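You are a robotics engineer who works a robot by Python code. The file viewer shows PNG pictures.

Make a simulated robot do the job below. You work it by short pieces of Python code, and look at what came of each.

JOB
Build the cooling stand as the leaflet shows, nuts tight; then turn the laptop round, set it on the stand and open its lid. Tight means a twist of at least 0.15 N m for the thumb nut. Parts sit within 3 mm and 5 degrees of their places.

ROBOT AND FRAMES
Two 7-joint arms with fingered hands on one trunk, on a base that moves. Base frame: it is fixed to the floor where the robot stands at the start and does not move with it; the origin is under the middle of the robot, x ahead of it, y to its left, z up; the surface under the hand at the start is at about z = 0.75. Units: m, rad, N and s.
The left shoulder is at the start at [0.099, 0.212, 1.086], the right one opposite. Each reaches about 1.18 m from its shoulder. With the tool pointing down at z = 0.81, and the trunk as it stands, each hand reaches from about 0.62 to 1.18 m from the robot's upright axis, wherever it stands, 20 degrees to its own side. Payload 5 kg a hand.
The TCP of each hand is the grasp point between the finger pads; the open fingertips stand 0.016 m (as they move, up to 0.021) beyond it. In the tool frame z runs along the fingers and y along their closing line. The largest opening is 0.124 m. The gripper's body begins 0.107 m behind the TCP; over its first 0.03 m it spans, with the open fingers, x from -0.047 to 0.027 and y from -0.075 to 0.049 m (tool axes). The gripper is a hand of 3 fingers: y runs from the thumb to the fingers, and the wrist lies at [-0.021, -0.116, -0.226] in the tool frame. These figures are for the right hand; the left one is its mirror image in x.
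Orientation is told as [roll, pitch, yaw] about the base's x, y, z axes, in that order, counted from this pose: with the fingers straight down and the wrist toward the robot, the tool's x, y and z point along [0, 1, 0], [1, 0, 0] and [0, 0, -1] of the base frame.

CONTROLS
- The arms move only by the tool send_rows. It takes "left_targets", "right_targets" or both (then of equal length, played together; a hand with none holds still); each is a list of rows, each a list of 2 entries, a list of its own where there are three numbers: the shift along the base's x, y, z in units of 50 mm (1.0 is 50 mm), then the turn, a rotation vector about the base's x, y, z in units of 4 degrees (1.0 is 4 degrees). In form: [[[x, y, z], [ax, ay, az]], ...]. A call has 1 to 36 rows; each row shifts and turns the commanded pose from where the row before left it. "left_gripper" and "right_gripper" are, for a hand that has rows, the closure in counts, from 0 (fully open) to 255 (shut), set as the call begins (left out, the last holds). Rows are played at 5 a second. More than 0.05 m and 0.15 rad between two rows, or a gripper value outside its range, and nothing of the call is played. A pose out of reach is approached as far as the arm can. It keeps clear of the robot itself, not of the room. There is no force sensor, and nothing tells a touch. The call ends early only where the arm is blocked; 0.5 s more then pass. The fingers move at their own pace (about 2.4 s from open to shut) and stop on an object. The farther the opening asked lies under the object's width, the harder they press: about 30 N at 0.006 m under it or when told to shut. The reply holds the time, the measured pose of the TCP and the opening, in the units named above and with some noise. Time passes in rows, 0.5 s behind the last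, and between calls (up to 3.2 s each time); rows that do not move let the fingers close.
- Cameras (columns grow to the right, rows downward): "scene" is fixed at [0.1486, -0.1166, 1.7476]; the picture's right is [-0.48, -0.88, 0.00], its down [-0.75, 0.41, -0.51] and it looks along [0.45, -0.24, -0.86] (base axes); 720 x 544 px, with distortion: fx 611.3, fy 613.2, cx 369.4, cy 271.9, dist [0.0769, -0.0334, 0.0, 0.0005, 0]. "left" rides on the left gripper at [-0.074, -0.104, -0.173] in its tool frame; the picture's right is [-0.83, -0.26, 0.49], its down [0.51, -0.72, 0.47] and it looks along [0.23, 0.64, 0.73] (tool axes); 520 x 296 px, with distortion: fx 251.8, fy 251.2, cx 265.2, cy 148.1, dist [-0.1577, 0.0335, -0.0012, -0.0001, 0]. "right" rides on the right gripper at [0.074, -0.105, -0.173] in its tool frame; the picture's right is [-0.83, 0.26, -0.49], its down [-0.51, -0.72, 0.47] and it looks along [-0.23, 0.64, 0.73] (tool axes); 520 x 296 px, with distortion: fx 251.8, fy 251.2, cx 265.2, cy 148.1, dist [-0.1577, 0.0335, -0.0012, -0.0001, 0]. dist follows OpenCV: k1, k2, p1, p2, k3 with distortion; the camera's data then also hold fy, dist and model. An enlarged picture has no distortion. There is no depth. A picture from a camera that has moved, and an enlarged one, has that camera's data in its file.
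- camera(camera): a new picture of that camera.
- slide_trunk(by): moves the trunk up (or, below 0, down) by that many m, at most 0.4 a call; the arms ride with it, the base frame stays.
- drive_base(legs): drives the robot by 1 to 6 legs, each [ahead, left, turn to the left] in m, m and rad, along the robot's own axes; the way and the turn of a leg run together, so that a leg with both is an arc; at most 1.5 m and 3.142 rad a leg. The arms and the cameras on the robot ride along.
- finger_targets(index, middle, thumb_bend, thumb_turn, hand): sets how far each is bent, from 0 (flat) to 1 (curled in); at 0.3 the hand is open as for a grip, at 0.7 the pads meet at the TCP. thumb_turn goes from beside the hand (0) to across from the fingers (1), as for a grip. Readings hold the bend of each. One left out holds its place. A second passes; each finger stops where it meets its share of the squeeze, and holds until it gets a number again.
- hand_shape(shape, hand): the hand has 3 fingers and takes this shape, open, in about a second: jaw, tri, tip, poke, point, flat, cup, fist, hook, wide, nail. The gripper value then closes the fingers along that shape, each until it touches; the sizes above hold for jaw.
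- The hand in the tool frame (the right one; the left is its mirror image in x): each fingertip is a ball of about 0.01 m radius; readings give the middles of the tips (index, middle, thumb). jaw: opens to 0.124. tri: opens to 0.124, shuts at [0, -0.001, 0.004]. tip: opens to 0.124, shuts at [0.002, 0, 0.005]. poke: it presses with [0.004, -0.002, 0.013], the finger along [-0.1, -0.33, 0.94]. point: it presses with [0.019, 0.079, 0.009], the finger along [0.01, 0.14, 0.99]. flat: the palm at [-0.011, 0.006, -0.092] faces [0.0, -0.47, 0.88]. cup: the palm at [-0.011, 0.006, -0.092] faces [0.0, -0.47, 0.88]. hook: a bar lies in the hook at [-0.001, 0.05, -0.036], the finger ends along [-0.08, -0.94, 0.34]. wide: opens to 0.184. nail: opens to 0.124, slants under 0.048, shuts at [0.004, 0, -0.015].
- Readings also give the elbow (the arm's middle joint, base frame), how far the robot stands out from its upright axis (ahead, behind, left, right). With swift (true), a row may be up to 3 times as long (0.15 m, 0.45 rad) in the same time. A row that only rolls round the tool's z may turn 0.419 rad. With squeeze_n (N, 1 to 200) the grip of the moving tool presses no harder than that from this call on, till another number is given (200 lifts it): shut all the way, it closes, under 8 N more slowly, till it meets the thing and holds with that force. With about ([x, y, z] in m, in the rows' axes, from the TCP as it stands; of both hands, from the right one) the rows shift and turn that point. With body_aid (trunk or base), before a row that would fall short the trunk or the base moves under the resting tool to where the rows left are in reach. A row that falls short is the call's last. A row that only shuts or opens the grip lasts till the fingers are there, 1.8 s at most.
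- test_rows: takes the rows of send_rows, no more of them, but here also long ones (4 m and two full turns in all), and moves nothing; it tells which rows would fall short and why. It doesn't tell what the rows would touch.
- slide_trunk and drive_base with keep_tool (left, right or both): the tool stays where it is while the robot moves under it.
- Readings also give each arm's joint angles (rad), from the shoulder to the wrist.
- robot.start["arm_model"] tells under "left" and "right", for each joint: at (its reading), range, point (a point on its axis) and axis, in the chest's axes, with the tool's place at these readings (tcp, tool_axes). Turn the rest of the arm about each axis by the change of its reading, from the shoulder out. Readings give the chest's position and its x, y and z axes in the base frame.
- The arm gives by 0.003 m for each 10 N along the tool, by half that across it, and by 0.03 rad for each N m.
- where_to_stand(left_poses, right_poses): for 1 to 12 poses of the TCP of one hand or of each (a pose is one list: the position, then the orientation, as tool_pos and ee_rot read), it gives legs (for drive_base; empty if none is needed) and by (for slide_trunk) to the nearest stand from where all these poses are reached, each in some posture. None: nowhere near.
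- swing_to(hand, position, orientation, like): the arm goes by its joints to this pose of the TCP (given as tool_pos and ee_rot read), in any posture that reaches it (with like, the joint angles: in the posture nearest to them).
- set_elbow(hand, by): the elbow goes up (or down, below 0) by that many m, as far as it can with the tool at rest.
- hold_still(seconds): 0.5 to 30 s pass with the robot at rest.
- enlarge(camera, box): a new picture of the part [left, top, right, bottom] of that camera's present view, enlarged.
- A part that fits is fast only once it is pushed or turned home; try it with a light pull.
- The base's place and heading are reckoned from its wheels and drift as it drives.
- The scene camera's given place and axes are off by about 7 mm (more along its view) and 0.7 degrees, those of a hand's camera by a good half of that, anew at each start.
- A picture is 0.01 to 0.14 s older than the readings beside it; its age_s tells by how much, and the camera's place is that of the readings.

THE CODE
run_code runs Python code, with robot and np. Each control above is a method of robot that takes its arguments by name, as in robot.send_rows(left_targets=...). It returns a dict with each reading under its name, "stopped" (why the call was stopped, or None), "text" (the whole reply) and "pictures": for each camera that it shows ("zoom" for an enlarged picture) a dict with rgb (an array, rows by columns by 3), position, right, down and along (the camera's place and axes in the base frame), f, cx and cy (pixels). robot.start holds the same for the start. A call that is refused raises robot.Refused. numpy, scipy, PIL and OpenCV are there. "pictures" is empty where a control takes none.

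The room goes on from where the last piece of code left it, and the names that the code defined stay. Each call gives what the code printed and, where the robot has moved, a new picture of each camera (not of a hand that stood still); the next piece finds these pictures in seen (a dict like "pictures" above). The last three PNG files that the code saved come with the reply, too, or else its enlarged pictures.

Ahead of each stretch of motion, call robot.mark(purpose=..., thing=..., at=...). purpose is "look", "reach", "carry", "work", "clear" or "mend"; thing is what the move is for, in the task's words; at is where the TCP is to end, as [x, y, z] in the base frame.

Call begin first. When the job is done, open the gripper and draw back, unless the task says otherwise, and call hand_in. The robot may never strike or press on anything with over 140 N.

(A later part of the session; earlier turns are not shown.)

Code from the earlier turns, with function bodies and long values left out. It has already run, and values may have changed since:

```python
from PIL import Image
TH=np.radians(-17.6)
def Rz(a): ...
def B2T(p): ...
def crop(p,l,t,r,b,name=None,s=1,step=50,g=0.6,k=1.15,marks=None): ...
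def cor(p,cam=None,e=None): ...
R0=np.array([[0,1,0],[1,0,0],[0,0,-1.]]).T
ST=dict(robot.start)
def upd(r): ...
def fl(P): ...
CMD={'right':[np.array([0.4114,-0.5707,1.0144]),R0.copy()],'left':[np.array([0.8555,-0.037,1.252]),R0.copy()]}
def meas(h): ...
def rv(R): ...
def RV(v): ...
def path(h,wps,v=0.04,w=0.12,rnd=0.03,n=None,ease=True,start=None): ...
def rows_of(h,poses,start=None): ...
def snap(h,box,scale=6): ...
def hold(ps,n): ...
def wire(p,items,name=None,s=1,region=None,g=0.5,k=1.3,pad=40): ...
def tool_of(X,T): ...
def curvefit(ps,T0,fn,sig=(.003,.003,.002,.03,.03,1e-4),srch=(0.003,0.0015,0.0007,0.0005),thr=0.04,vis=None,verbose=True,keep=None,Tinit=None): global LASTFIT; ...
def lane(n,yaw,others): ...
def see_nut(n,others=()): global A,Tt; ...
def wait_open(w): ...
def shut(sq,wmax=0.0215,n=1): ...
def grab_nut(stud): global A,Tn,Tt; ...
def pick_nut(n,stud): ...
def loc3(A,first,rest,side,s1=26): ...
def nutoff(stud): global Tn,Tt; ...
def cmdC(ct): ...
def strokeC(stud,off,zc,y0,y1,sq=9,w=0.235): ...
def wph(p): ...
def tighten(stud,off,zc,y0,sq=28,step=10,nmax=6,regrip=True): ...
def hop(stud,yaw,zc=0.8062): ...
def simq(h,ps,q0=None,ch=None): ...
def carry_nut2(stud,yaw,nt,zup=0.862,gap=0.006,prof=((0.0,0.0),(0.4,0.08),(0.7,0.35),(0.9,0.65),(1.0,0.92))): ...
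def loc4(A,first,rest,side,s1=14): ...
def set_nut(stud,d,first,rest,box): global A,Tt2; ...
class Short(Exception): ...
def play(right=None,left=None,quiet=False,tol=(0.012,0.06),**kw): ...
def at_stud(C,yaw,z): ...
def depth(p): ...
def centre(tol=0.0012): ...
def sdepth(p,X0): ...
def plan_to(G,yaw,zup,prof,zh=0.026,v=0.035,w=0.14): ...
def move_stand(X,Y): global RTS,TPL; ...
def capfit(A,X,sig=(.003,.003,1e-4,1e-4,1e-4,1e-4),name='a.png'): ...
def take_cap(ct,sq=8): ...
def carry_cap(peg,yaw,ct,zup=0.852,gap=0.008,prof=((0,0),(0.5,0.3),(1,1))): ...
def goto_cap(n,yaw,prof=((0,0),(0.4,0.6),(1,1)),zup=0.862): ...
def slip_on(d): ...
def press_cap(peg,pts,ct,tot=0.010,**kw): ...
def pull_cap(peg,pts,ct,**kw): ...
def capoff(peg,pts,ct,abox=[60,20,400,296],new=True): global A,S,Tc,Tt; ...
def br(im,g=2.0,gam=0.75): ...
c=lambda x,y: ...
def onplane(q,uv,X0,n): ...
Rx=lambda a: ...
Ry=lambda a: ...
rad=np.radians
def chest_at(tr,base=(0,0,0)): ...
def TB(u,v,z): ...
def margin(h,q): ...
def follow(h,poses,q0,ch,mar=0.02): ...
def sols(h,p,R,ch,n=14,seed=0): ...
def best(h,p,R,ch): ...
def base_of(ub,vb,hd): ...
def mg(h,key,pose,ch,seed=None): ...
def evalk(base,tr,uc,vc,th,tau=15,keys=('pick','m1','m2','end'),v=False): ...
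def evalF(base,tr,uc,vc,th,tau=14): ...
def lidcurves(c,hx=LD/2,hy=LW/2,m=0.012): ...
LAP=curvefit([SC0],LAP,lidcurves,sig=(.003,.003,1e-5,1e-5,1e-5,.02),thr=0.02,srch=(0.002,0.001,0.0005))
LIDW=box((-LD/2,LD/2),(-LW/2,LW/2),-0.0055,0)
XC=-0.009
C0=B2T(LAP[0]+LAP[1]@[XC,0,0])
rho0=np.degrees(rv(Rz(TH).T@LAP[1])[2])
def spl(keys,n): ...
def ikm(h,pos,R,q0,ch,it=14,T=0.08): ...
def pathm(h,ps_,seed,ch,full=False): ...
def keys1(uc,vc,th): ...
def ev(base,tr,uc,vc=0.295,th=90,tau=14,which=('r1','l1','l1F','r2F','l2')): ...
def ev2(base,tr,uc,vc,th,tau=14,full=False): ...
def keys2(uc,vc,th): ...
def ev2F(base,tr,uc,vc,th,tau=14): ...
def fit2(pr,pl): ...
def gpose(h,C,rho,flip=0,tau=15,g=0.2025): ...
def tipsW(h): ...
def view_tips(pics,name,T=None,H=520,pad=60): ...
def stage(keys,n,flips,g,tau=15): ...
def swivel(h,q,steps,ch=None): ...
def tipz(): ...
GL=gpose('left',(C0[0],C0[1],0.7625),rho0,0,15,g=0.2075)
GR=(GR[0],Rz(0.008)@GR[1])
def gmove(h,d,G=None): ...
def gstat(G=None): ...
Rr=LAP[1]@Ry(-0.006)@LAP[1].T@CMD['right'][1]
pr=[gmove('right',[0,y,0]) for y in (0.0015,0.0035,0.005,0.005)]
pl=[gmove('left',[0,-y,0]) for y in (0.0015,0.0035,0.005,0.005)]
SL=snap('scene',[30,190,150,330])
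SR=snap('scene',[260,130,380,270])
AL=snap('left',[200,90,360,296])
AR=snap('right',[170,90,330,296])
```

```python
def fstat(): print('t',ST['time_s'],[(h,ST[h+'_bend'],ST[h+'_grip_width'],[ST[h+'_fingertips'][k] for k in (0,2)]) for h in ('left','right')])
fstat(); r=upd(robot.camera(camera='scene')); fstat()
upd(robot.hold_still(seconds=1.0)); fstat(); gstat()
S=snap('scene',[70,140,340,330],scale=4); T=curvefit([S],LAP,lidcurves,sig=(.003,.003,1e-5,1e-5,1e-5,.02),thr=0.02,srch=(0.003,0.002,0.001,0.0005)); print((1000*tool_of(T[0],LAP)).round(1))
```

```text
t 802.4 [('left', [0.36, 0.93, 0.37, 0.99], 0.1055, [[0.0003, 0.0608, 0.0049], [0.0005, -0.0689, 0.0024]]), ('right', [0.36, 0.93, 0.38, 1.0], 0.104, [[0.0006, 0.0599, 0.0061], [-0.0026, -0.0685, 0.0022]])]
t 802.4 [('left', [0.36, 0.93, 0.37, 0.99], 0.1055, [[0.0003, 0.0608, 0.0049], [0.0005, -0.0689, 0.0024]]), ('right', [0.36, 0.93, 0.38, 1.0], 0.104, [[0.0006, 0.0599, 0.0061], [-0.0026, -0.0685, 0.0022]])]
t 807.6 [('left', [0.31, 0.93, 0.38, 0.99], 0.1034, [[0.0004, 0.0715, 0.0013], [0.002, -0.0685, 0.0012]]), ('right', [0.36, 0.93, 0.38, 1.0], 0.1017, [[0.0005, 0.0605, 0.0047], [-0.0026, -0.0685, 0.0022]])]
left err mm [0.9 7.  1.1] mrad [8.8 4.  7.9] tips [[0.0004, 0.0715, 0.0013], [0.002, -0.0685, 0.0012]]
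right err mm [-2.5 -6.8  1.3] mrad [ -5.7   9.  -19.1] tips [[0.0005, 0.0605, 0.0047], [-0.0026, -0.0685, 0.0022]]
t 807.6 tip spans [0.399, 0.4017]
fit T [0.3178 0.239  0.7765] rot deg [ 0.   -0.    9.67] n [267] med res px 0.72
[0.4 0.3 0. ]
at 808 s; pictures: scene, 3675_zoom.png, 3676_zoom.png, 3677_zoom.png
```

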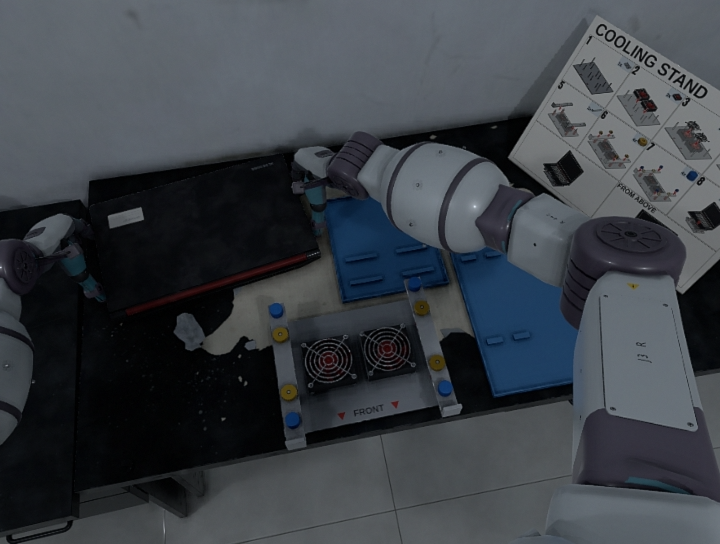

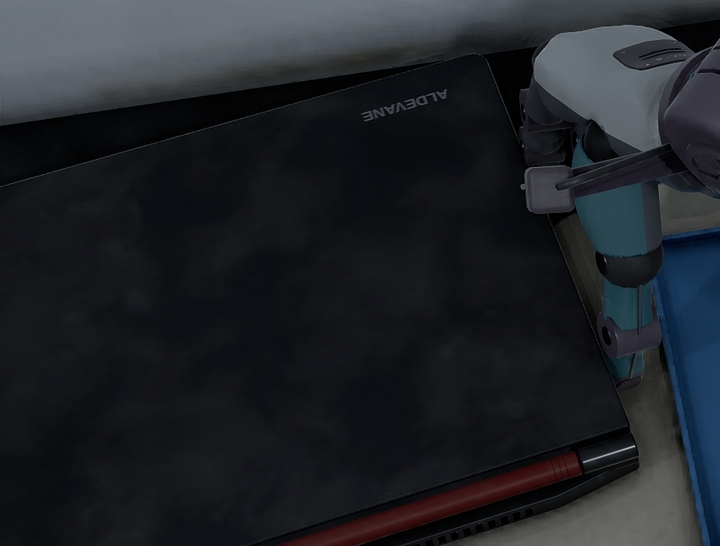

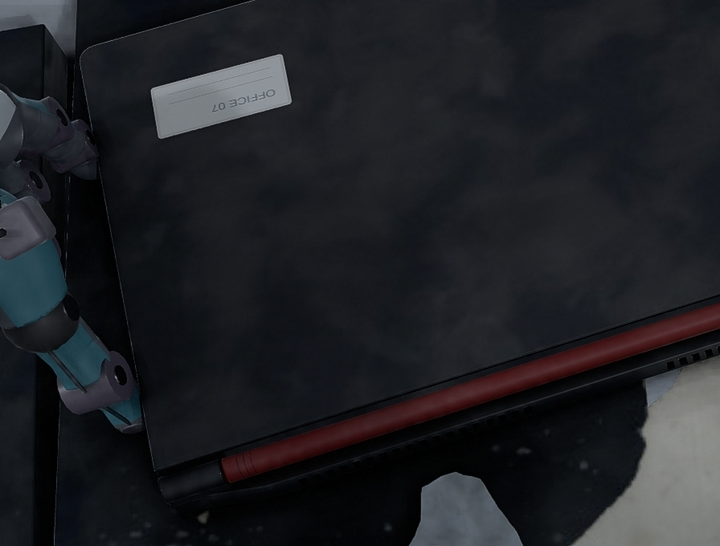

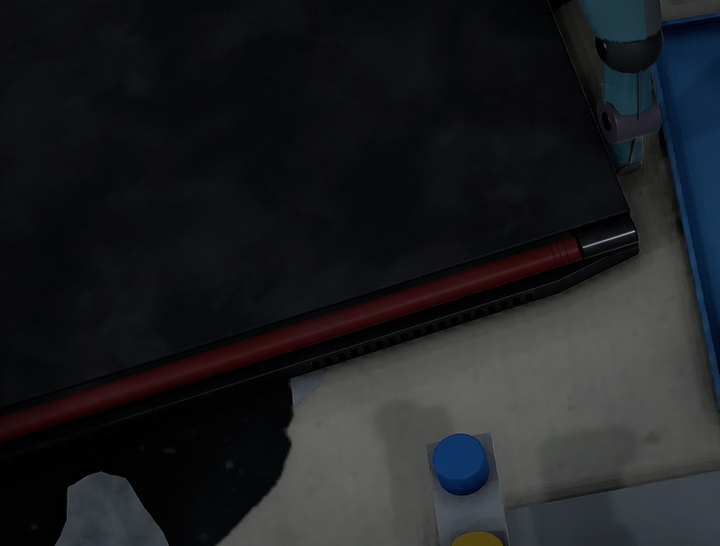

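```python
pr=[gmove('right',[0,-y,0]) for y in (0.001,0.002,0.002)]; pl=[gmove('left',[0,y,0]) for y in (0.001,0.002,0.002)]
play(pr,pl,quiet=True); fstat(); gstat()
upd(robot.hold_still(seconds=0.6)); fstat(); gstat(); tipz()
```

```text
t 810.9 [('left', [0.34, 0.93, 0.38, 0.99], 0.1055, [[-0.0015, 0.0616, 0.0055], [0.0008, -0.0685, 0.0021]]), ('right', [0.36, 0.93, 0.38, 0.99], 0.1034, [[0.0003, 0.0602, 0.0058], [-0.0017, -0.0681, 0.0015]])]
left err mm [-0.7  5.7  1.4] mrad [6.8 1.  9.9] tips [[-0.0015, 0.0616, 0.0055], [0.0008, -0.0685, 0.0021]]
right err mm [-3.1 -6.6  0.4] mrad [ -3.8   7.  -16.1] tips [[0.0003, 0.0602, 0.0058], [-0.0017, -0.0681, 0.0015]]
t 810.9 tip spans [0.3984, 0.4022]
t 811.5 [('left', [0.35, 0.93, 0.38, 0.99], 0.1037, [[-0.0011, 0.063, 0.0046], [0.0008, -0.0685, 0.0021]]), ('right', [0.37, 0.93, 0.38, 0.99], 0.1024, [[0.0003, 0.0602, 0.0058], [-0.0017, -0.0681, 0.0015]])]
left err mm [-0.8  5.6  1. ] mrad [5.8 2.  7.9] tips [[-0.0011, 0.063, 0.0046], [0.0008, -0.0685, 0.0021]]
right err mm [-3.  -6.4  0.3] mrad [ -3.8   7.  -16.1] tips [[0.0003, 0.0602, 0.0058], [-0.0017, -0.0681, 0.0015]]
t 811.5 tip spans [0.3985, 0.402]
left tips in lid frame [[54.6, 199.3, -17.2], [-76.9, 200.7, -15.0]] z [0.7593, 0.7615] x in tool [-0.0011, 0.0008]
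right tips in lid frame [[49.6, -199.3, -17.5], [-78.8, -201.3, -13.7]] z [0.759, 0.7628] x in tool [0.0003, -0.0017]
at 812 s; pictures: scene
```

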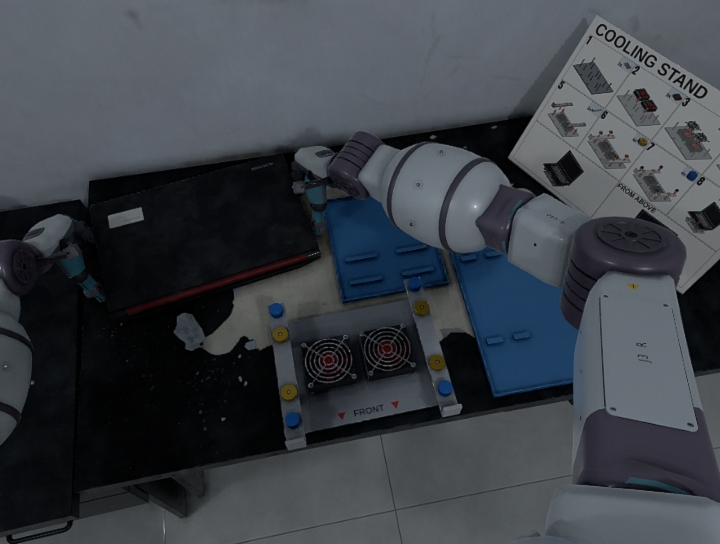

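```python
def flog(n,dt=0.5):
    for k in range(n):
        upd(robot.hold_still(seconds=dt)); print(ST['time_s'],*[(h[0],ST[h+'_bend'][0],ST[h+'_bend'][2],[round(1000*x,1) for x in ST[h+'_fingertips'][0]],[round(1000*x,1) for x in ST[h+'_fingertips'][2]],round(1000*float((meas(h)[0]-CMD[h][0])@LAP[1][:,1]),1)) for h in ('left','right')])
flog(6)
```

```text
814.0 ('l', 0.35, 0.38, [-1.1, 63.0, 4.6], [0.8, -68.5, 2.1], 5.4) ('r', 0.36, 0.38, [0.3, 60.2, 5.8], [-1.7, -68.1, 1.5], -6.2)
814.6 ('l', 0.35, 0.38, [-0.4, 61.5, 5.7], [0.8, -68.5, 2.1], 5.6) ('r', 0.36, 0.38, [0.3, 60.2, 5.8], [-1.7, -68.1, 1.5], -6.2)
815.1 ('l', 0.34, 0.38, [-1.2, 63.2, 5.4], [0.8, -68.5, 2.1], 5.5) ('r', 0.36, 0.38, [0.3, 60.2, 5.8], [-1.7, -68.1, 1.5], -6.2)
815.7 ('l', 0.34, 0.38, [-1.2, 63.2, 5.4], [0.8, -68.5, 2.1], 5.5) ('r', 0.37, 0.38, [1.3, 60.6, 5.1], [-1.7, -68.1, 1.5], -6.2)
816.2 ('l', 0.35, 0.38, [-1.2, 63.2, 5.4], [0.8, -68.5, 2.1], 5.5) ('r', 0.37, 0.38, [1.4, 59.4, 5.8], [-1.7, -68.1, 1.5], -6.3)
816.7 ('l', 0.34, 0.38, [-1.2, 63.2, 5.4], [1.3, -67.0, 2.0], 5.5) ('r', 0.37, 0.38, [0.9, 60.1, 6.0], [-1.7, -68.1, 1.5], -6.2)
at 817 s; pictures: scene
```

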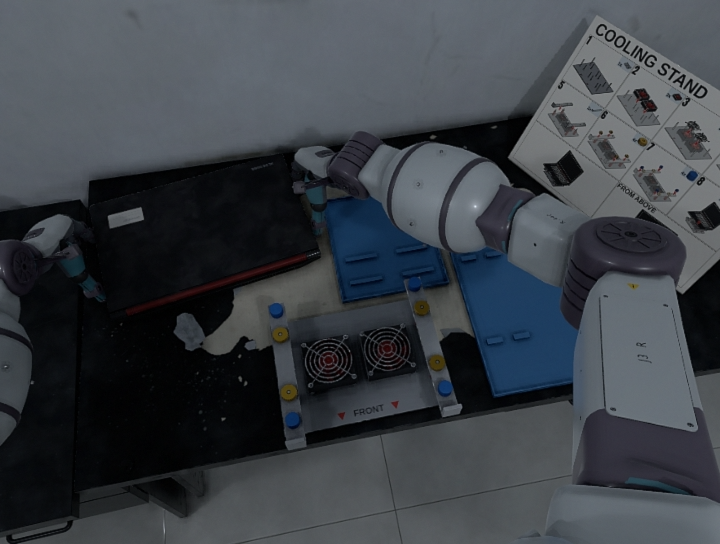

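```python
robot.mark(purpose='carry',thing='laptop',at=fl(gpose('right',(0.075,0.305,0.762),74)[0]))
zs=(0.001,0.003,0.0055,0.008,0.010,0.011,0.011)
play([gmove('right',[0,0,z]) for z in zs],[gmove('left',[0,0,z]) for z in zs],quiet=True); gstat(); tipz()
def lapfit(T0,box=[70,130,340,330],sig=(.003,.003,.004,.01,.01,.02),extra=[],scale=4,srch=(0.004,0.002,0.001,0.0005),fn=None):
    global S
    S=snap('scene',box,scale=scale); T=curvefit([S]+extra,T0,fn or lidcurves,sig=sig,thr=0.02,srch=srch); return T
T1=lapfit((LAP[0]+[0,0,0.006],LAP[1]),sig=(.0015,.0015,.004,.01,.01,.01))
flog(3)
T2=lapfit(T1,sig=(.0005,.0005,.004,.01,.01,.01)); gstat()
Image.fromarray(br(S['rgb'],2.2)).save('a.png')
```

```text
left err mm [-0.7  5.1 -3.2] mrad [7.8 9.  4.9] tips [[0.0004, 0.0625, 0.0055], [0.0013, -0.067, 0.002]]
right err mm [-1.6 -7.  -2.4] mrad [ -7.8  11.  -15.1] tips [[0.0009, 0.0601, 0.006], [-0.0009, -0.0663, 0.0022]]
t 818.4 tip spans [0.399, 0.402]
left tips in lid frame [[54.2, 199.8, -12.1], [-75.3, 200.9, -7.8]] z [0.7644, 0.7687] x in tool [0.0004, 0.0013]
right tips in lid frame [[50.9, -199.2, -9.5], [-75.5, -201.0, -5.6]] z [0.767, 0.7709] x in tool [0.0009, -0.0009]
fit T [0.318  0.2391 0.7764] rot deg [-0.06 -0.36  9.62] n [274] med res px 0.24
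819.5 ('l', 0.36, 0.38, [-0.8, 62.3, 4.9], [1.3, -67.0, 2.0], 5.2) ('r', 0.36, 0.38, [0.9, 60.1, 6.0], [-0.9, -66.3, 2.2], -7.1)
820.0 ('l', 0.36, 0.38, [-1.1, 61.3, 5.1], [1.3, -67.0, 2.0], 5.2) ('r', 0.36, 0.38, [0.9, 60.1, 6.0], [-0.9, -66.3, 2.2], -7.0)
820.6 ('l', 0.35, 0.38, [-1.1, 61.0, 6.1], [1.3, -67.0, 2.0], 5.7) ('r', 0.36, 0.38, [0.5, 61.0, 5.1], [-0.9, -66.3, 2.2], -7.0)
fit T [0.318  0.2391 0.7763] rot deg [-0.07 -0.37  9.61] n [273] med res px 0.24
left err mm [ 0.3  5.7 -1.6] mrad [7.8 7.  6.9] tips [[-0.0011, 0.061, 0.0061], [0.0013, -0.067, 0.002]]
right err mm [-1.9 -7.  -2.4] mrad [ -6.8  13.  -15.1] tips [[0.0005, 0.061, 0.0051], [-0.0009, -0.0663, 0.0022]]
t 820.6 tip spans [0.3988, 0.4024]
at 821 s; pictures: scene, right, left, a.png
```

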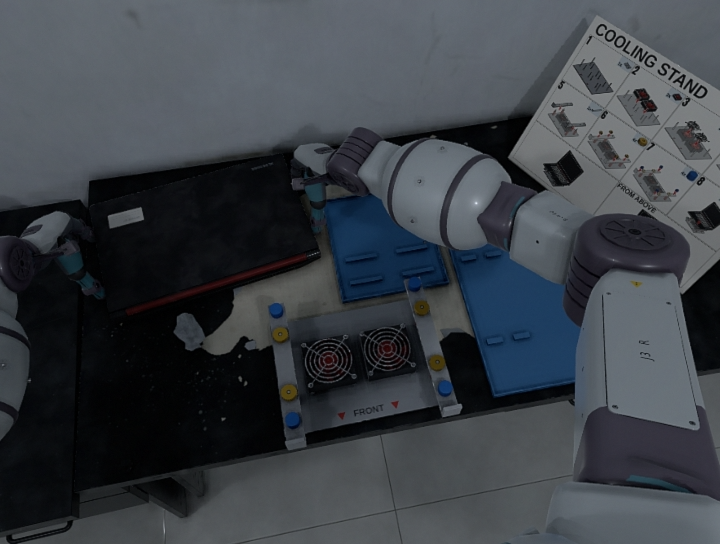

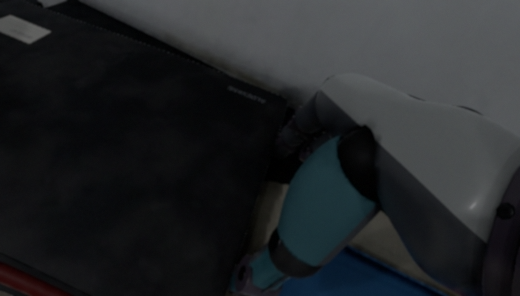

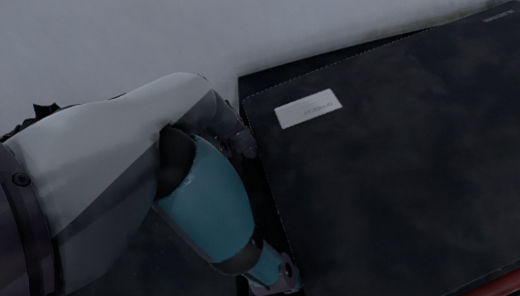

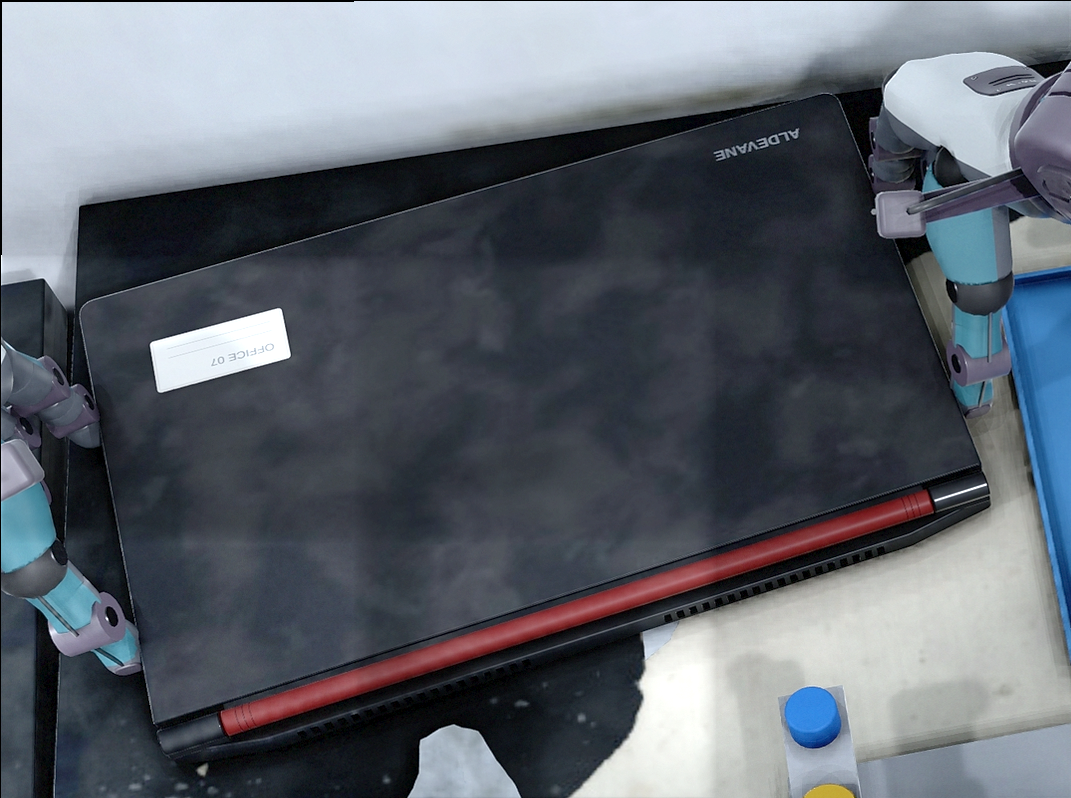

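```python
robot.mark(purpose='mend',thing='laptop',at=fl(CMD['right'][0]))
r=upd(robot.finger_targets(index=0.36,thumb_bend=0.38,hand='right')); print(r['text'][:900]); fstat(); gstat()
flog(4)
```

```text
time_s: 822.1
left_tool_pos: [0.8996, 0.0514, 0.7729]
left_ee_rot: [-0.251, 0.009, -0.123]
left_grip_width: 0.1028
left_shape: tip
left_bend: [0.36, 0.93, 0.38, 0.99]
left_fingertips: [[0.0004, 0.0602, 0.0051], [0.0134, -0.0039, -0.0573], [0.0013, -0.067, 0.002]]
left_joint angles: [1.026, 0.215, -0.653, 0.997, 0.614, -0.888, 0.339]
left_elbow: [0.3819, 0.2897, 1.0172]
right_tool_pos: [0.841, -0.3529, 0.7703]
right_ee_rot: [0.246, 0.008, -0.144]
right_grip_width: 0.1111
right_shape: fingers
right_bend: [0.31, 0.93, 0.44, 0.96]
right_fingertips: [[0.0098, 0.0703, 0.0045], [-0.0128, -0.0032, -0.0568], [0.0067, -0.0559, 0.0033]]
right_joint angles: [1.169, 0.817, -1.237, 1.222, 0.974, -0.611, 0.759]
right_elbow: [0.3186, -0.5391, 1.1308]
trunk travel left (down, up): [-0.525, 0.038]
robot x, y, heading: [0.002, -0.0035, -0.004]
stands out: [0.972, 0.26, 0.385, 0.624]
chest position: [0.0162
t 822.1 [('left', [0.36, 0.93, 0.38, 0.99], 0.1028, [[0.0004, 0.0602, 0.0051], [0.0013, -0.067, 0.002]]), ('right', [0.31, 0.93, 0.44, 0.96], 0.1111, [[0.0098, 0.0703, 0.0045], [0.0067, -0.0559, 0.0033]])]
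left err mm [-0.8  7.1 -0.7] mrad [10.7  9.1 13.9] tips [[0.0004, 0.0602, 0.0051], [0.0013, -0.067, 0.002]]
right err mm [ -3.7 -11.9  -5. ] mrad [-15.8  14.  -15.1] tips [[0.0098, 0.0703, 0.0045], [0.0067, -0.0559, 0.0033]]
t 822.1 tip spans [0.3984, 0.4006]
822.6 ('l', 0.36, 0.38, [0.4, 60.2, 5.1], [1.3, -67.0, 2.0], 7.4) ('r', 0.31, 0.44, [9.8, 70.3, 4.5], [6.7, -55.9, 3.3], -11.9)
823.2 ('l', 0.36, 0.38, [-1.7, 60.8, 5.3], [1.3, -67.0, 2.0], 7.5) ('r', 0.31, 0.44, [9.8, 70.3, 4.5], [6.7, -55.9, 3.3], -11.9)
823.7 ('l', 0.36, 0.38, [-1.3, 60.2, 6.5], [0.9, -67.2, 1.9], 7.2) ('r', 0.31, 0.45, [9.8, 70.3, 4.5], [6.7, -55.9, 3.3], -11.9)
824.2 ('l', 0.36, 0.38, [-1.7, 61.4, 5.0], [0.9, -67.2, 1.9], 7.1) ('r', 0.31, 0.45, [9.8, 70.3, 4.5], [6.7, -55.9, 3.3], -11.9)
at 824 s; pictures: scene, right
```

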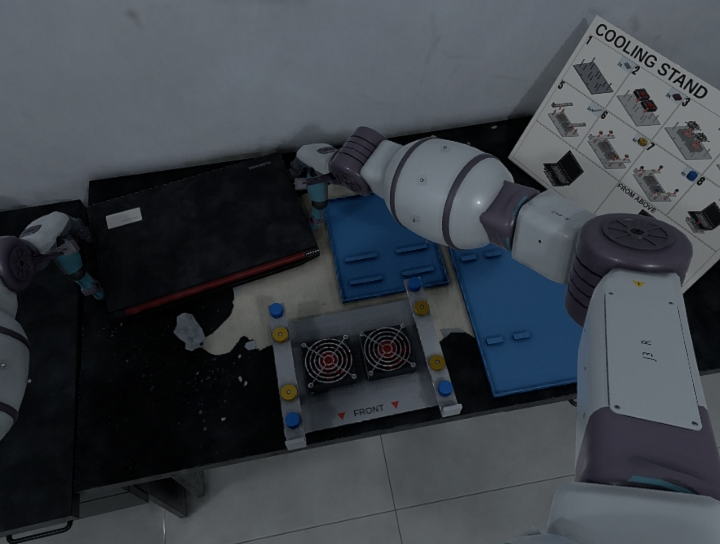

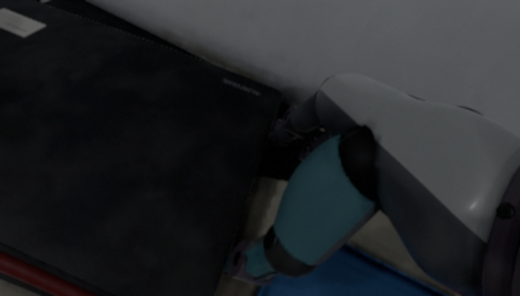

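```python
T3=lapfit(T2,sig=(.005,.005,.004,.015,.01,.02),srch=(0.006,0.003,0.002,0.001,0.0005)); gstat(); tipz()
S6_=snap('scene',[255,130,345,280]); AR=snap('right',[130,90,330,296])
Image.fromarray(br(S6_['rgb'],2.2)).save('a.png'); Image.fromarray(br(AR['rgb'],3.0)).save('b.png')
wire(S,[(T3,LIDW,(0,255,0)),(LAP,LIDW[:1],(255,0,0))],'c.png',s=1.3)
```

```text
fit T [0.3194 0.2415 0.7772] rot deg [-0.11 -0.31 10.36] n [276] med res px 0.24
left err mm [-0.5  7.1 -2.2] mrad [10.7  9.1 17.9] tips [[-0.0017, 0.0614, 0.005], [0.0009, -0.0672, 0.0019]]
right err mm [ -3.8 -11.9  -5.1] mrad [-15.8  16.  -15. ] tips [[0.0098, 0.0703, 0.0045], [0.0067, -0.0559, 0.0033]]
t 824.2 tip spans [0.3967, 0.4001]
left tips in lid frame [[53.3, 200.8, -10.1], [-75.3, 201.8, -6.6]] z [0.7664, 0.7699] x in tool [-0.0017, 0.0009]
right tips in lid frame [[58.9, -195.9, -9.0], [-67.3, -198.3, -7.3]] z [0.7675, 0.7692] x in tool [0.0098, 0.0067]
at 828 s; pictures: a.png, b.png, c.png
```

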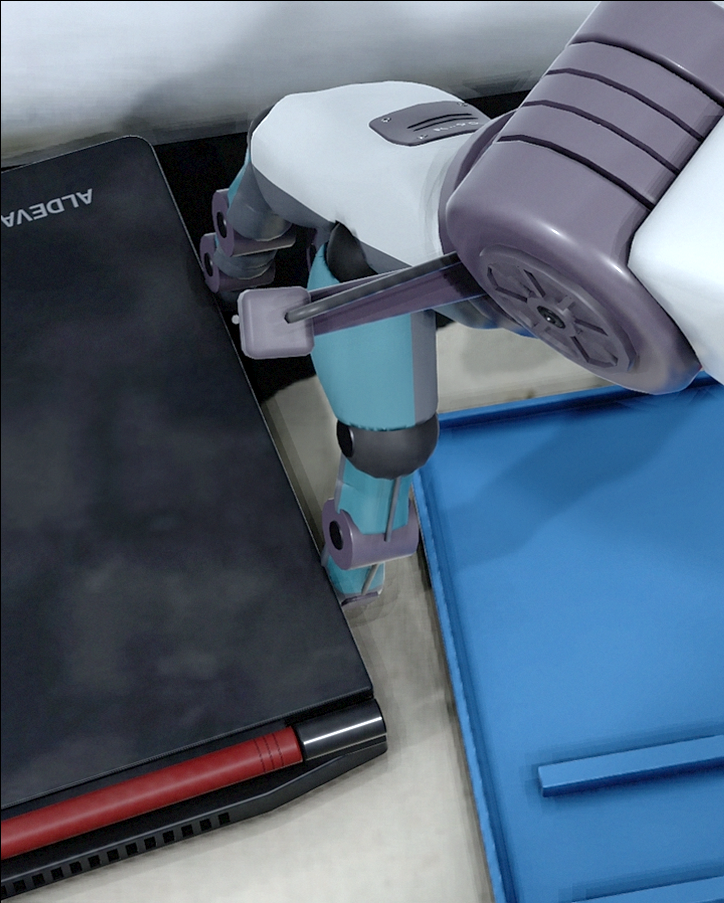

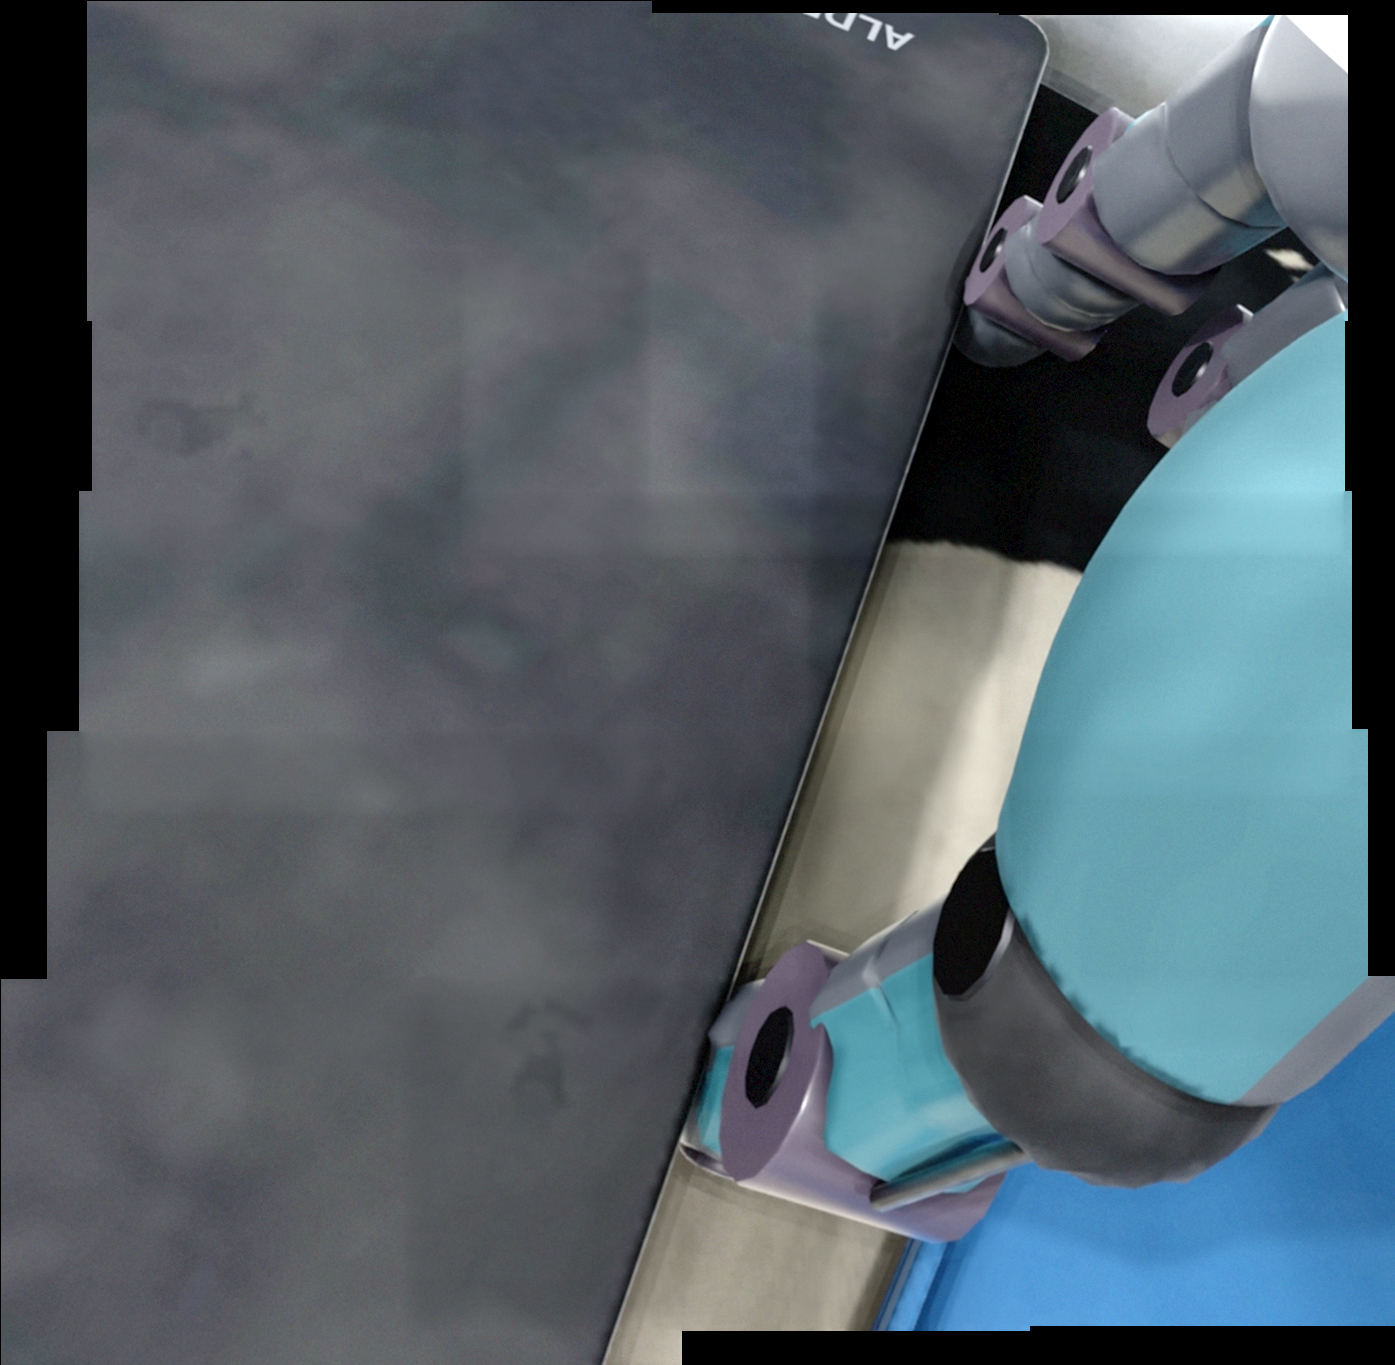

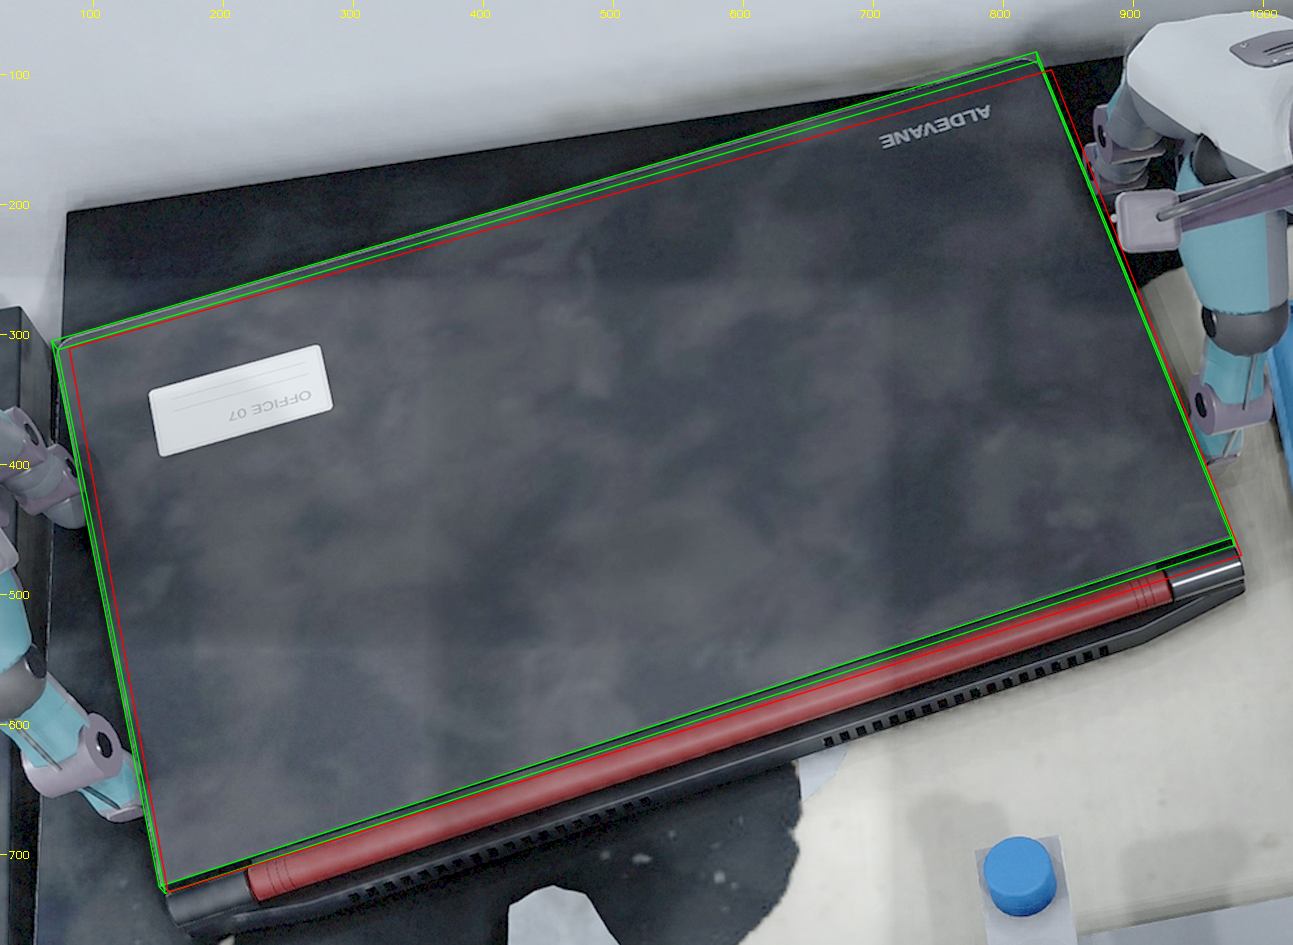

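```python
LAP=(np.r_[T3[0][:2],0.7765],Rz(np.arctan2(T3[1][1,0],T3[1][0,0])))
pr=[gmove('right',d) for d in ([0,-0.001,-0.003],[0,-0.005,-0.004],[0,-0.010,-0.003],[0,-0.014,-0.002],[0,-0.014,-0.002])]
pl=[gmove('left',d) for d in ([0,0.001,-0.002],[0,0.005,-0.003],[0,0.011,-0.003],[0,0.021,-0.002],[0,0.021,-0.002])]
play(pr,pl,quiet=True); gstat()
for h in ('left','right'): upd(robot.finger_targets(index=0.33,thumb_bend=0.36,thumb_turn=0.96,hand=h))
fstat(); gstat()
LAP=lapfit(LAP,sig=(.003,.003,1e-5,1e-5,1e-5,.02)); tipz()
```

```text
left err mm [-1.2  0.8  2. ] mrad [ 1.8  3.  -0.1] tips [[0.0, 0.0696, 0.0026], [-0.0014, -0.0724, 0.0018]]
right err mm [ 0.3  0.7 -0.3] mrad [  1.3   6.  -11.1] tips [[0.0126, 0.0751, 0.0017], [0.0048, -0.0594, 0.0053]]
t 831.8 tip spans [0.4117, 0.4169]
t 835.2 [('left', [0.33, 0.93, 0.35, 0.95], 0.1162, [[-0.0081, 0.0672, 0.0052], [-0.0069, -0.0641, 0.0039]]), ('right', [0.33, 0.93, 0.37, 0.95], 0.1167, [[0.0089, 0.0678, 0.0053], [0.0075, -0.0638, 0.0029]])]
left err mm [0.9 0.8 1.5] mrad [ 1.8  3.  -0.1] tips [[-0.0081, 0.0672, 0.0052], [-0.0069, -0.0641, 0.0039]]
right err mm [-1.6 -1.2 -0.2] mrad [ 1.3  6.  -9.1] tips [[0.0089, 0.0678, 0.0053], [0.0075, -0.0638, 0.0029]]
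t 835.2 tip spans [0.4075, 0.4108]
fit T [0.3198 0.2416 0.7765] rot deg [ 0.   -0.   10.41] n [287] med res px 0.71
left tips in lid frame [[60.0, 204.8, -6.5], [-71.2, 208.0, -5.2]] z [0.77, 0.7713] x in tool [-0.0081, -0.0069]
right tips in lid frame [[53.5, -202.6, -6.2], [-78.1, -202.8, -4.3]] z [0.7703, 0.7722] x in tool [0.0089, 0.0075]
at 835 s; pictures: scene, right, left, 3733_zoom.png, 3734_zoom.png, 3735_zoom.png
```

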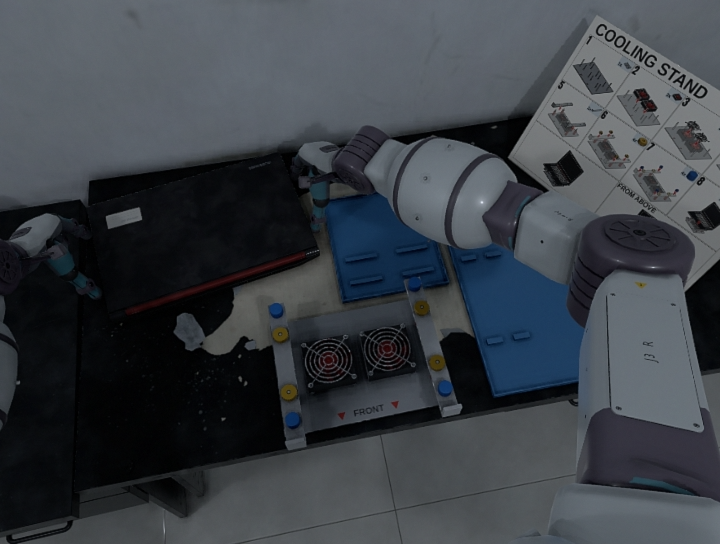

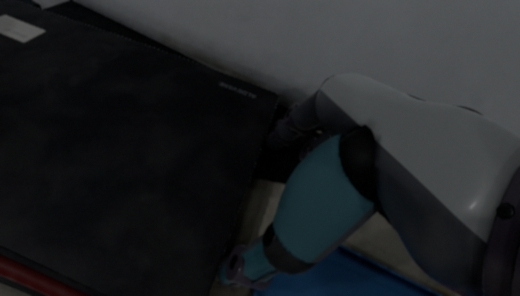

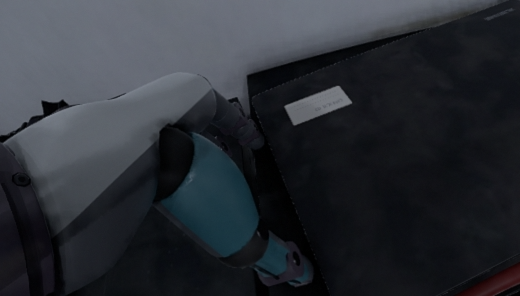

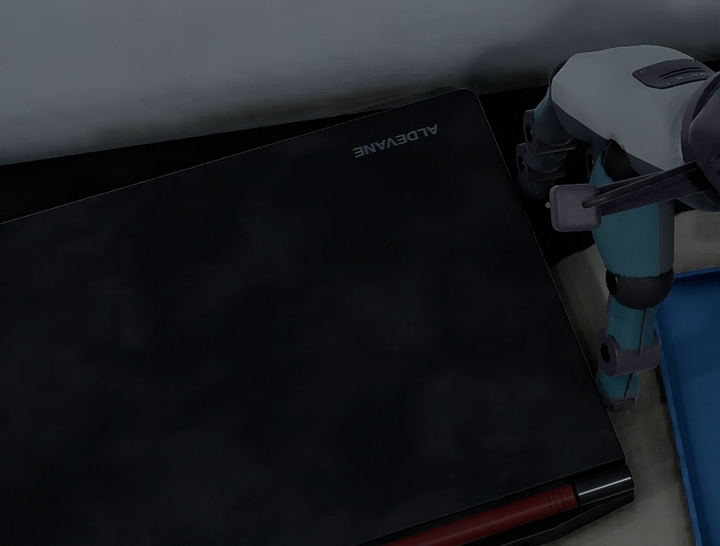

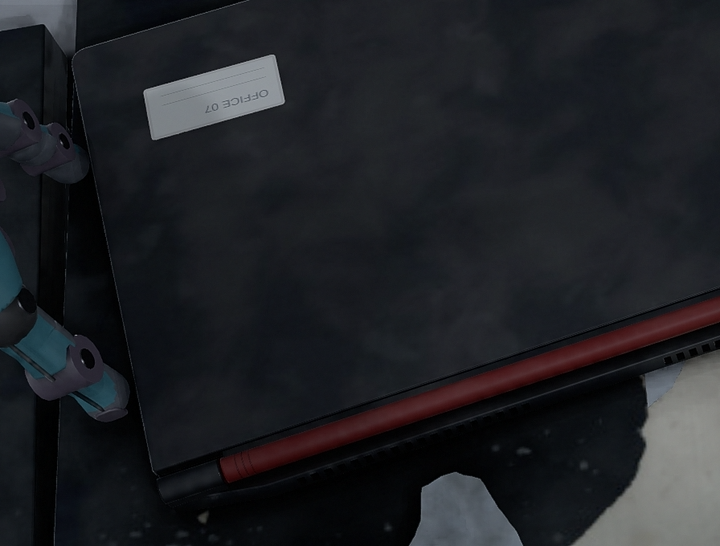

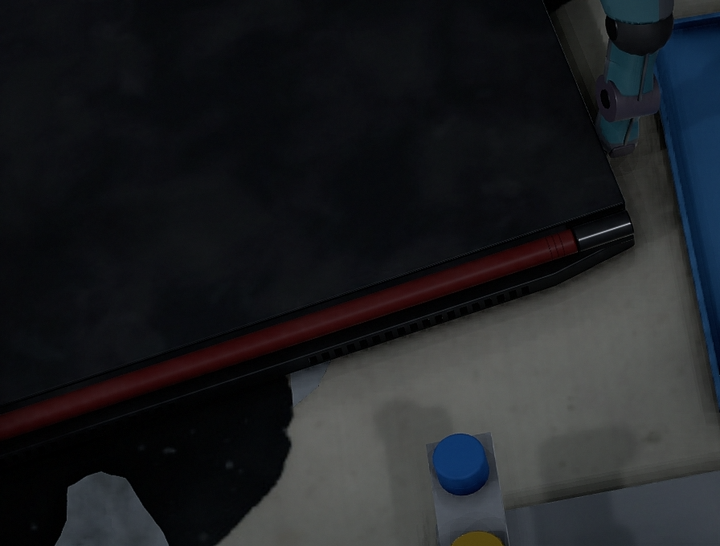

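```python
TI=np.array([0.0085,0.0675,0.0052]); TT_=np.array([0.0072,-0.064,0.0034])
def gpose(h,C,rho,flip=0,tau=15,g=0.2025):
    s=1 if h=='right' else -1; G=Rz(TH+rad(rho)); R=G@Rx(s*rad(tau))@Rz(np.pi*flip)@R0
    I,T=TI*[s,1,1],TT_*[s,1,1]; a=R@(I-T); L=np.linalg.norm(a); b=G@np.array([L*(1-2*flip),s*0.0014,-0.0016]); a/=L; b/=np.linalg.norm(b)
    R=RV(np.cross(a,b))@R
    return TB(*C)+G@[0,-s*g,0]-R@(I+T)/2,R
def grip_of(T): return B2T(T[0]+T[1]@[XC,0,0]),np.degrees(np.arctan2(T[1][1,0],T[1][0,0])-TH)
C0,rho0=grip_of(LAP); print(C0,rho0)
def both(seq,flips=(0,0),tau=15,dz=(0,-0.0015),dg=(0,0)):
    return [[gpose(h,(u,v,z+dz[i]),r,flips[i],tau,g+dg[i]) for (u,v,z,r,g) in seq] for i,h in enumerate(('right','left'))]
u,v=C0[:2]
pr,pl=both([(u,v,0.768,rho0,0.2045),(u,v,0.763,rho0,0.2045),(u,v,0.7605,rho0,0.204),(u,v,0.7605,rho0,0.201),(u,v,0.7605,rho0,0.198),(u,v,0.7605,rho0,0.195),(u,v,0.7605,rho0,0.192),(u,v,0.7605,rho0,0.190),(u,v,0.7605,rho0,0.190)])
print(np.round(rows_of('right',pr[:1]),2),np.round(rows_of('left',pl[:1]),2))
play(pr,pl,quiet=True); gstat(); tipz(); flog(3)
```

```text
[0.3109 0.2399 0.7765] 10.406495725675779
[[[ 0.03 -0.06 -0.06]
  [ 0.01  0.11  0.03]]] [[[-0.06 -0.01 -0.06]
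  [ 0.    0.02  0.21]]]
left err mm [-1.2  7.5  3.3] mrad [ 4.8 -0.5 13. ] tips [[-0.0057, 0.067, 0.005], [-0.0024, -0.0655, 0.0043]]
right err mm [-1.7 -8.4  1.9] mrad [ -2.6   7.5 -23.1] tips [[0.0092, 0.0647, 0.006], [0.0027, -0.0654, 0.0026]]
t 837.5 tip spans [0.3987, 0.4039]
left tips in lid frame [[55.1, 200.4, -15.6], [-77.4, 201.7, -15.6]] z [0.7609, 0.7609] x in tool [-0.0057, -0.0024]
right tips in lid frame [[52.4, -198.3, -16.0], [-77.8, -202.2, -13.2]] z [0.7605, 0.7633] x in tool [0.0092, 0.0027]
838.0 ('l', 0.32, 0.36, [-8.1, 70.3, 3.9], [-5.7, -62.9, 4.2], 9.0) ('r', 0.33, 0.38, [8.4, 66.3, 6.2], [2.7, -65.4, 2.6], -8.2)
838.5 ('l', 0.33, 0.38, [-9.1, 68.7, 5.1], [-6.4, -63.9, 2.7], 9.0) ('r', 0.33, 0.38, [7.6, 65.2, 6.7], [2.7, -65.4, 2.6], -8.3)
839.0 ('l', 0.33, 0.38, [-9.1, 68.7, 5.1], [-6.4, -63.9, 2.7], 8.9) ('r', 0.33, 0.38, [7.6, 65.2, 6.7], [2.7, -65.4, 2.6], -8.3)
at 839 s; pictures: scene, right, left
```

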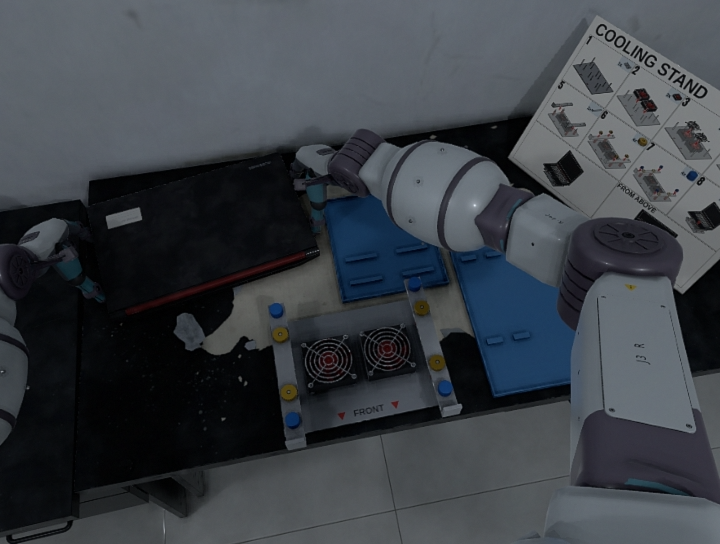

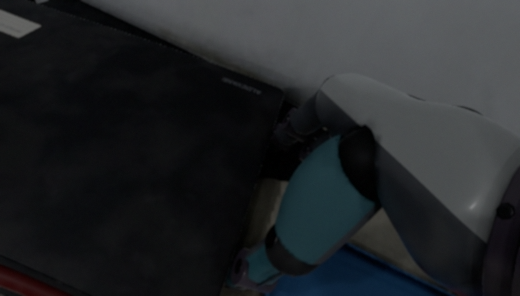

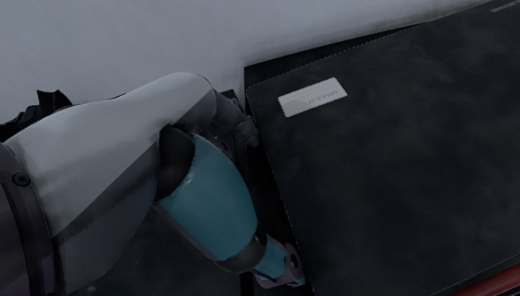

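```python
robot.mark(purpose='carry',thing='laptop',at=fl(gpose('right',(0.075,0.305,0.762),74)[0]))
T0_=lapfit(LAP,sig=(.003,.003,1e-5,1e-5,1e-5,.02)); LAP=T0_; tipz()
zs=(0.002,0.005,0.008,0.011,0.013,0.015,0.015)
play([gmove('right',[0,0,z]) for z in zs],[gmove('left',[0,0,z]) for z in zs],quiet=True); gstat(); tipz()
T1=lapfit((LAP[0]+[0,0,0.005],LAP[1]),sig=(.0015,.0015,.005,.02,.02,.01),srch=(0.006,0.003,0.002,0.001,0.0005))
flog(2)
T2=lapfit(T1,sig=(.0005,.0005,.004,.02,.02,.01)); gstat(); tipz()
Image.fromarray(br(S['rgb'],2.2)).save('a.png')
```

```text
fit T [0.3197 0.2416 0.7765] rot deg [ 0.   -0.   10.41] n [273] med res px 0.72
left tips in lid frame [[56.9, 198.5, -16.8], [-75.8, 199.5, -14.3]] z [0.7597, 0.7622] x in tool [-0.0091, -0.0064]
right tips in lid frame [[52.9, -199.8, -17.0], [-77.8, -202.0, -13.1]] z [0.7595, 0.7634] x in tool [0.0076, 0.0027]
left err mm [-0.5  9.3 -2.8] mrad [12.6  9.6 16.9] tips [[-0.009, 0.0702, 0.0033], [-0.0047, -0.0616, 0.0046]]
right err mm [-2.5 -7.2 -2.7] mrad [ -6.5  17.6 -25. ] tips [[0.0067, 0.0652, 0.0058], [0.0025, -0.0632, 0.0046]]
t 840.9 tip spans [0.3995, 0.4016]
left tips in lid frame [[59.0, 199.7, -5.0], [-72.8, 201.0, -5.8]] z [0.7715, 0.7707] x in tool [-0.009, -0.0047]
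right tips in lid frame [[52.1, -199.8, -6.8], [-76.4, -200.7, -4.2]] z [0.7697, 0.7723] x in tool [0.0067, 0.0025]
fit T [0.3202 0.2415 0.7766] rot deg [-0.08 -0.37 10.23] n [277] med res px 0.24
841.4 ('l', 0.32, 0.39, [-8.4, 70.7, 2.8], [-4.7, -61.6, 4.6], 9.1) ('r', 0.3, 0.33, [9.8, 71.2, 4.5], [6.7, -68.6, 3.8], -10.7)
841.9 ('l', 0.32, 0.39, [-8.4, 70.7, 2.8], [-4.7, -61.6, 4.6], 9.1) ('r', 0.3, 0.33, [9.8, 71.2, 4.5], [8.2, -67.7, 4.0], -11.3)
fit T [0.3201 0.2414 0.7767] rot deg [-0.13 -0.37 10.19] n [272] med res px 0.24
left err mm [-0.7  9.1 -2.8] mrad [12.6  9.6 16.9] tips [[-0.0084, 0.0707, 0.0028], [-0.0047, -0.0616, 0.0046]]
right err mm [ -2.1 -11.3  -2.8] mrad [ -6.7  11.5 -10. ] tips [[0.0098, 0.0712, 0.0045], [0.0082, -0.0677, 0.004]]
t 841.9 tip spans [0.4006, 0.4011]
left tips in lid frame [[59.3, 200.3, -4.6], [-73.0, 200.8, -5.8]] z [0.7719, 0.7707] x in tool [-0.0084, -0.0047]
right tips in lid frame [[58.5, -200.3, -4.5], [-80.4, -200.3, -2.6]] z [0.772, 0.7739] x in tool [0.0098, 0.0082]
at 842 s; pictures: scene, right, left, a.png
```

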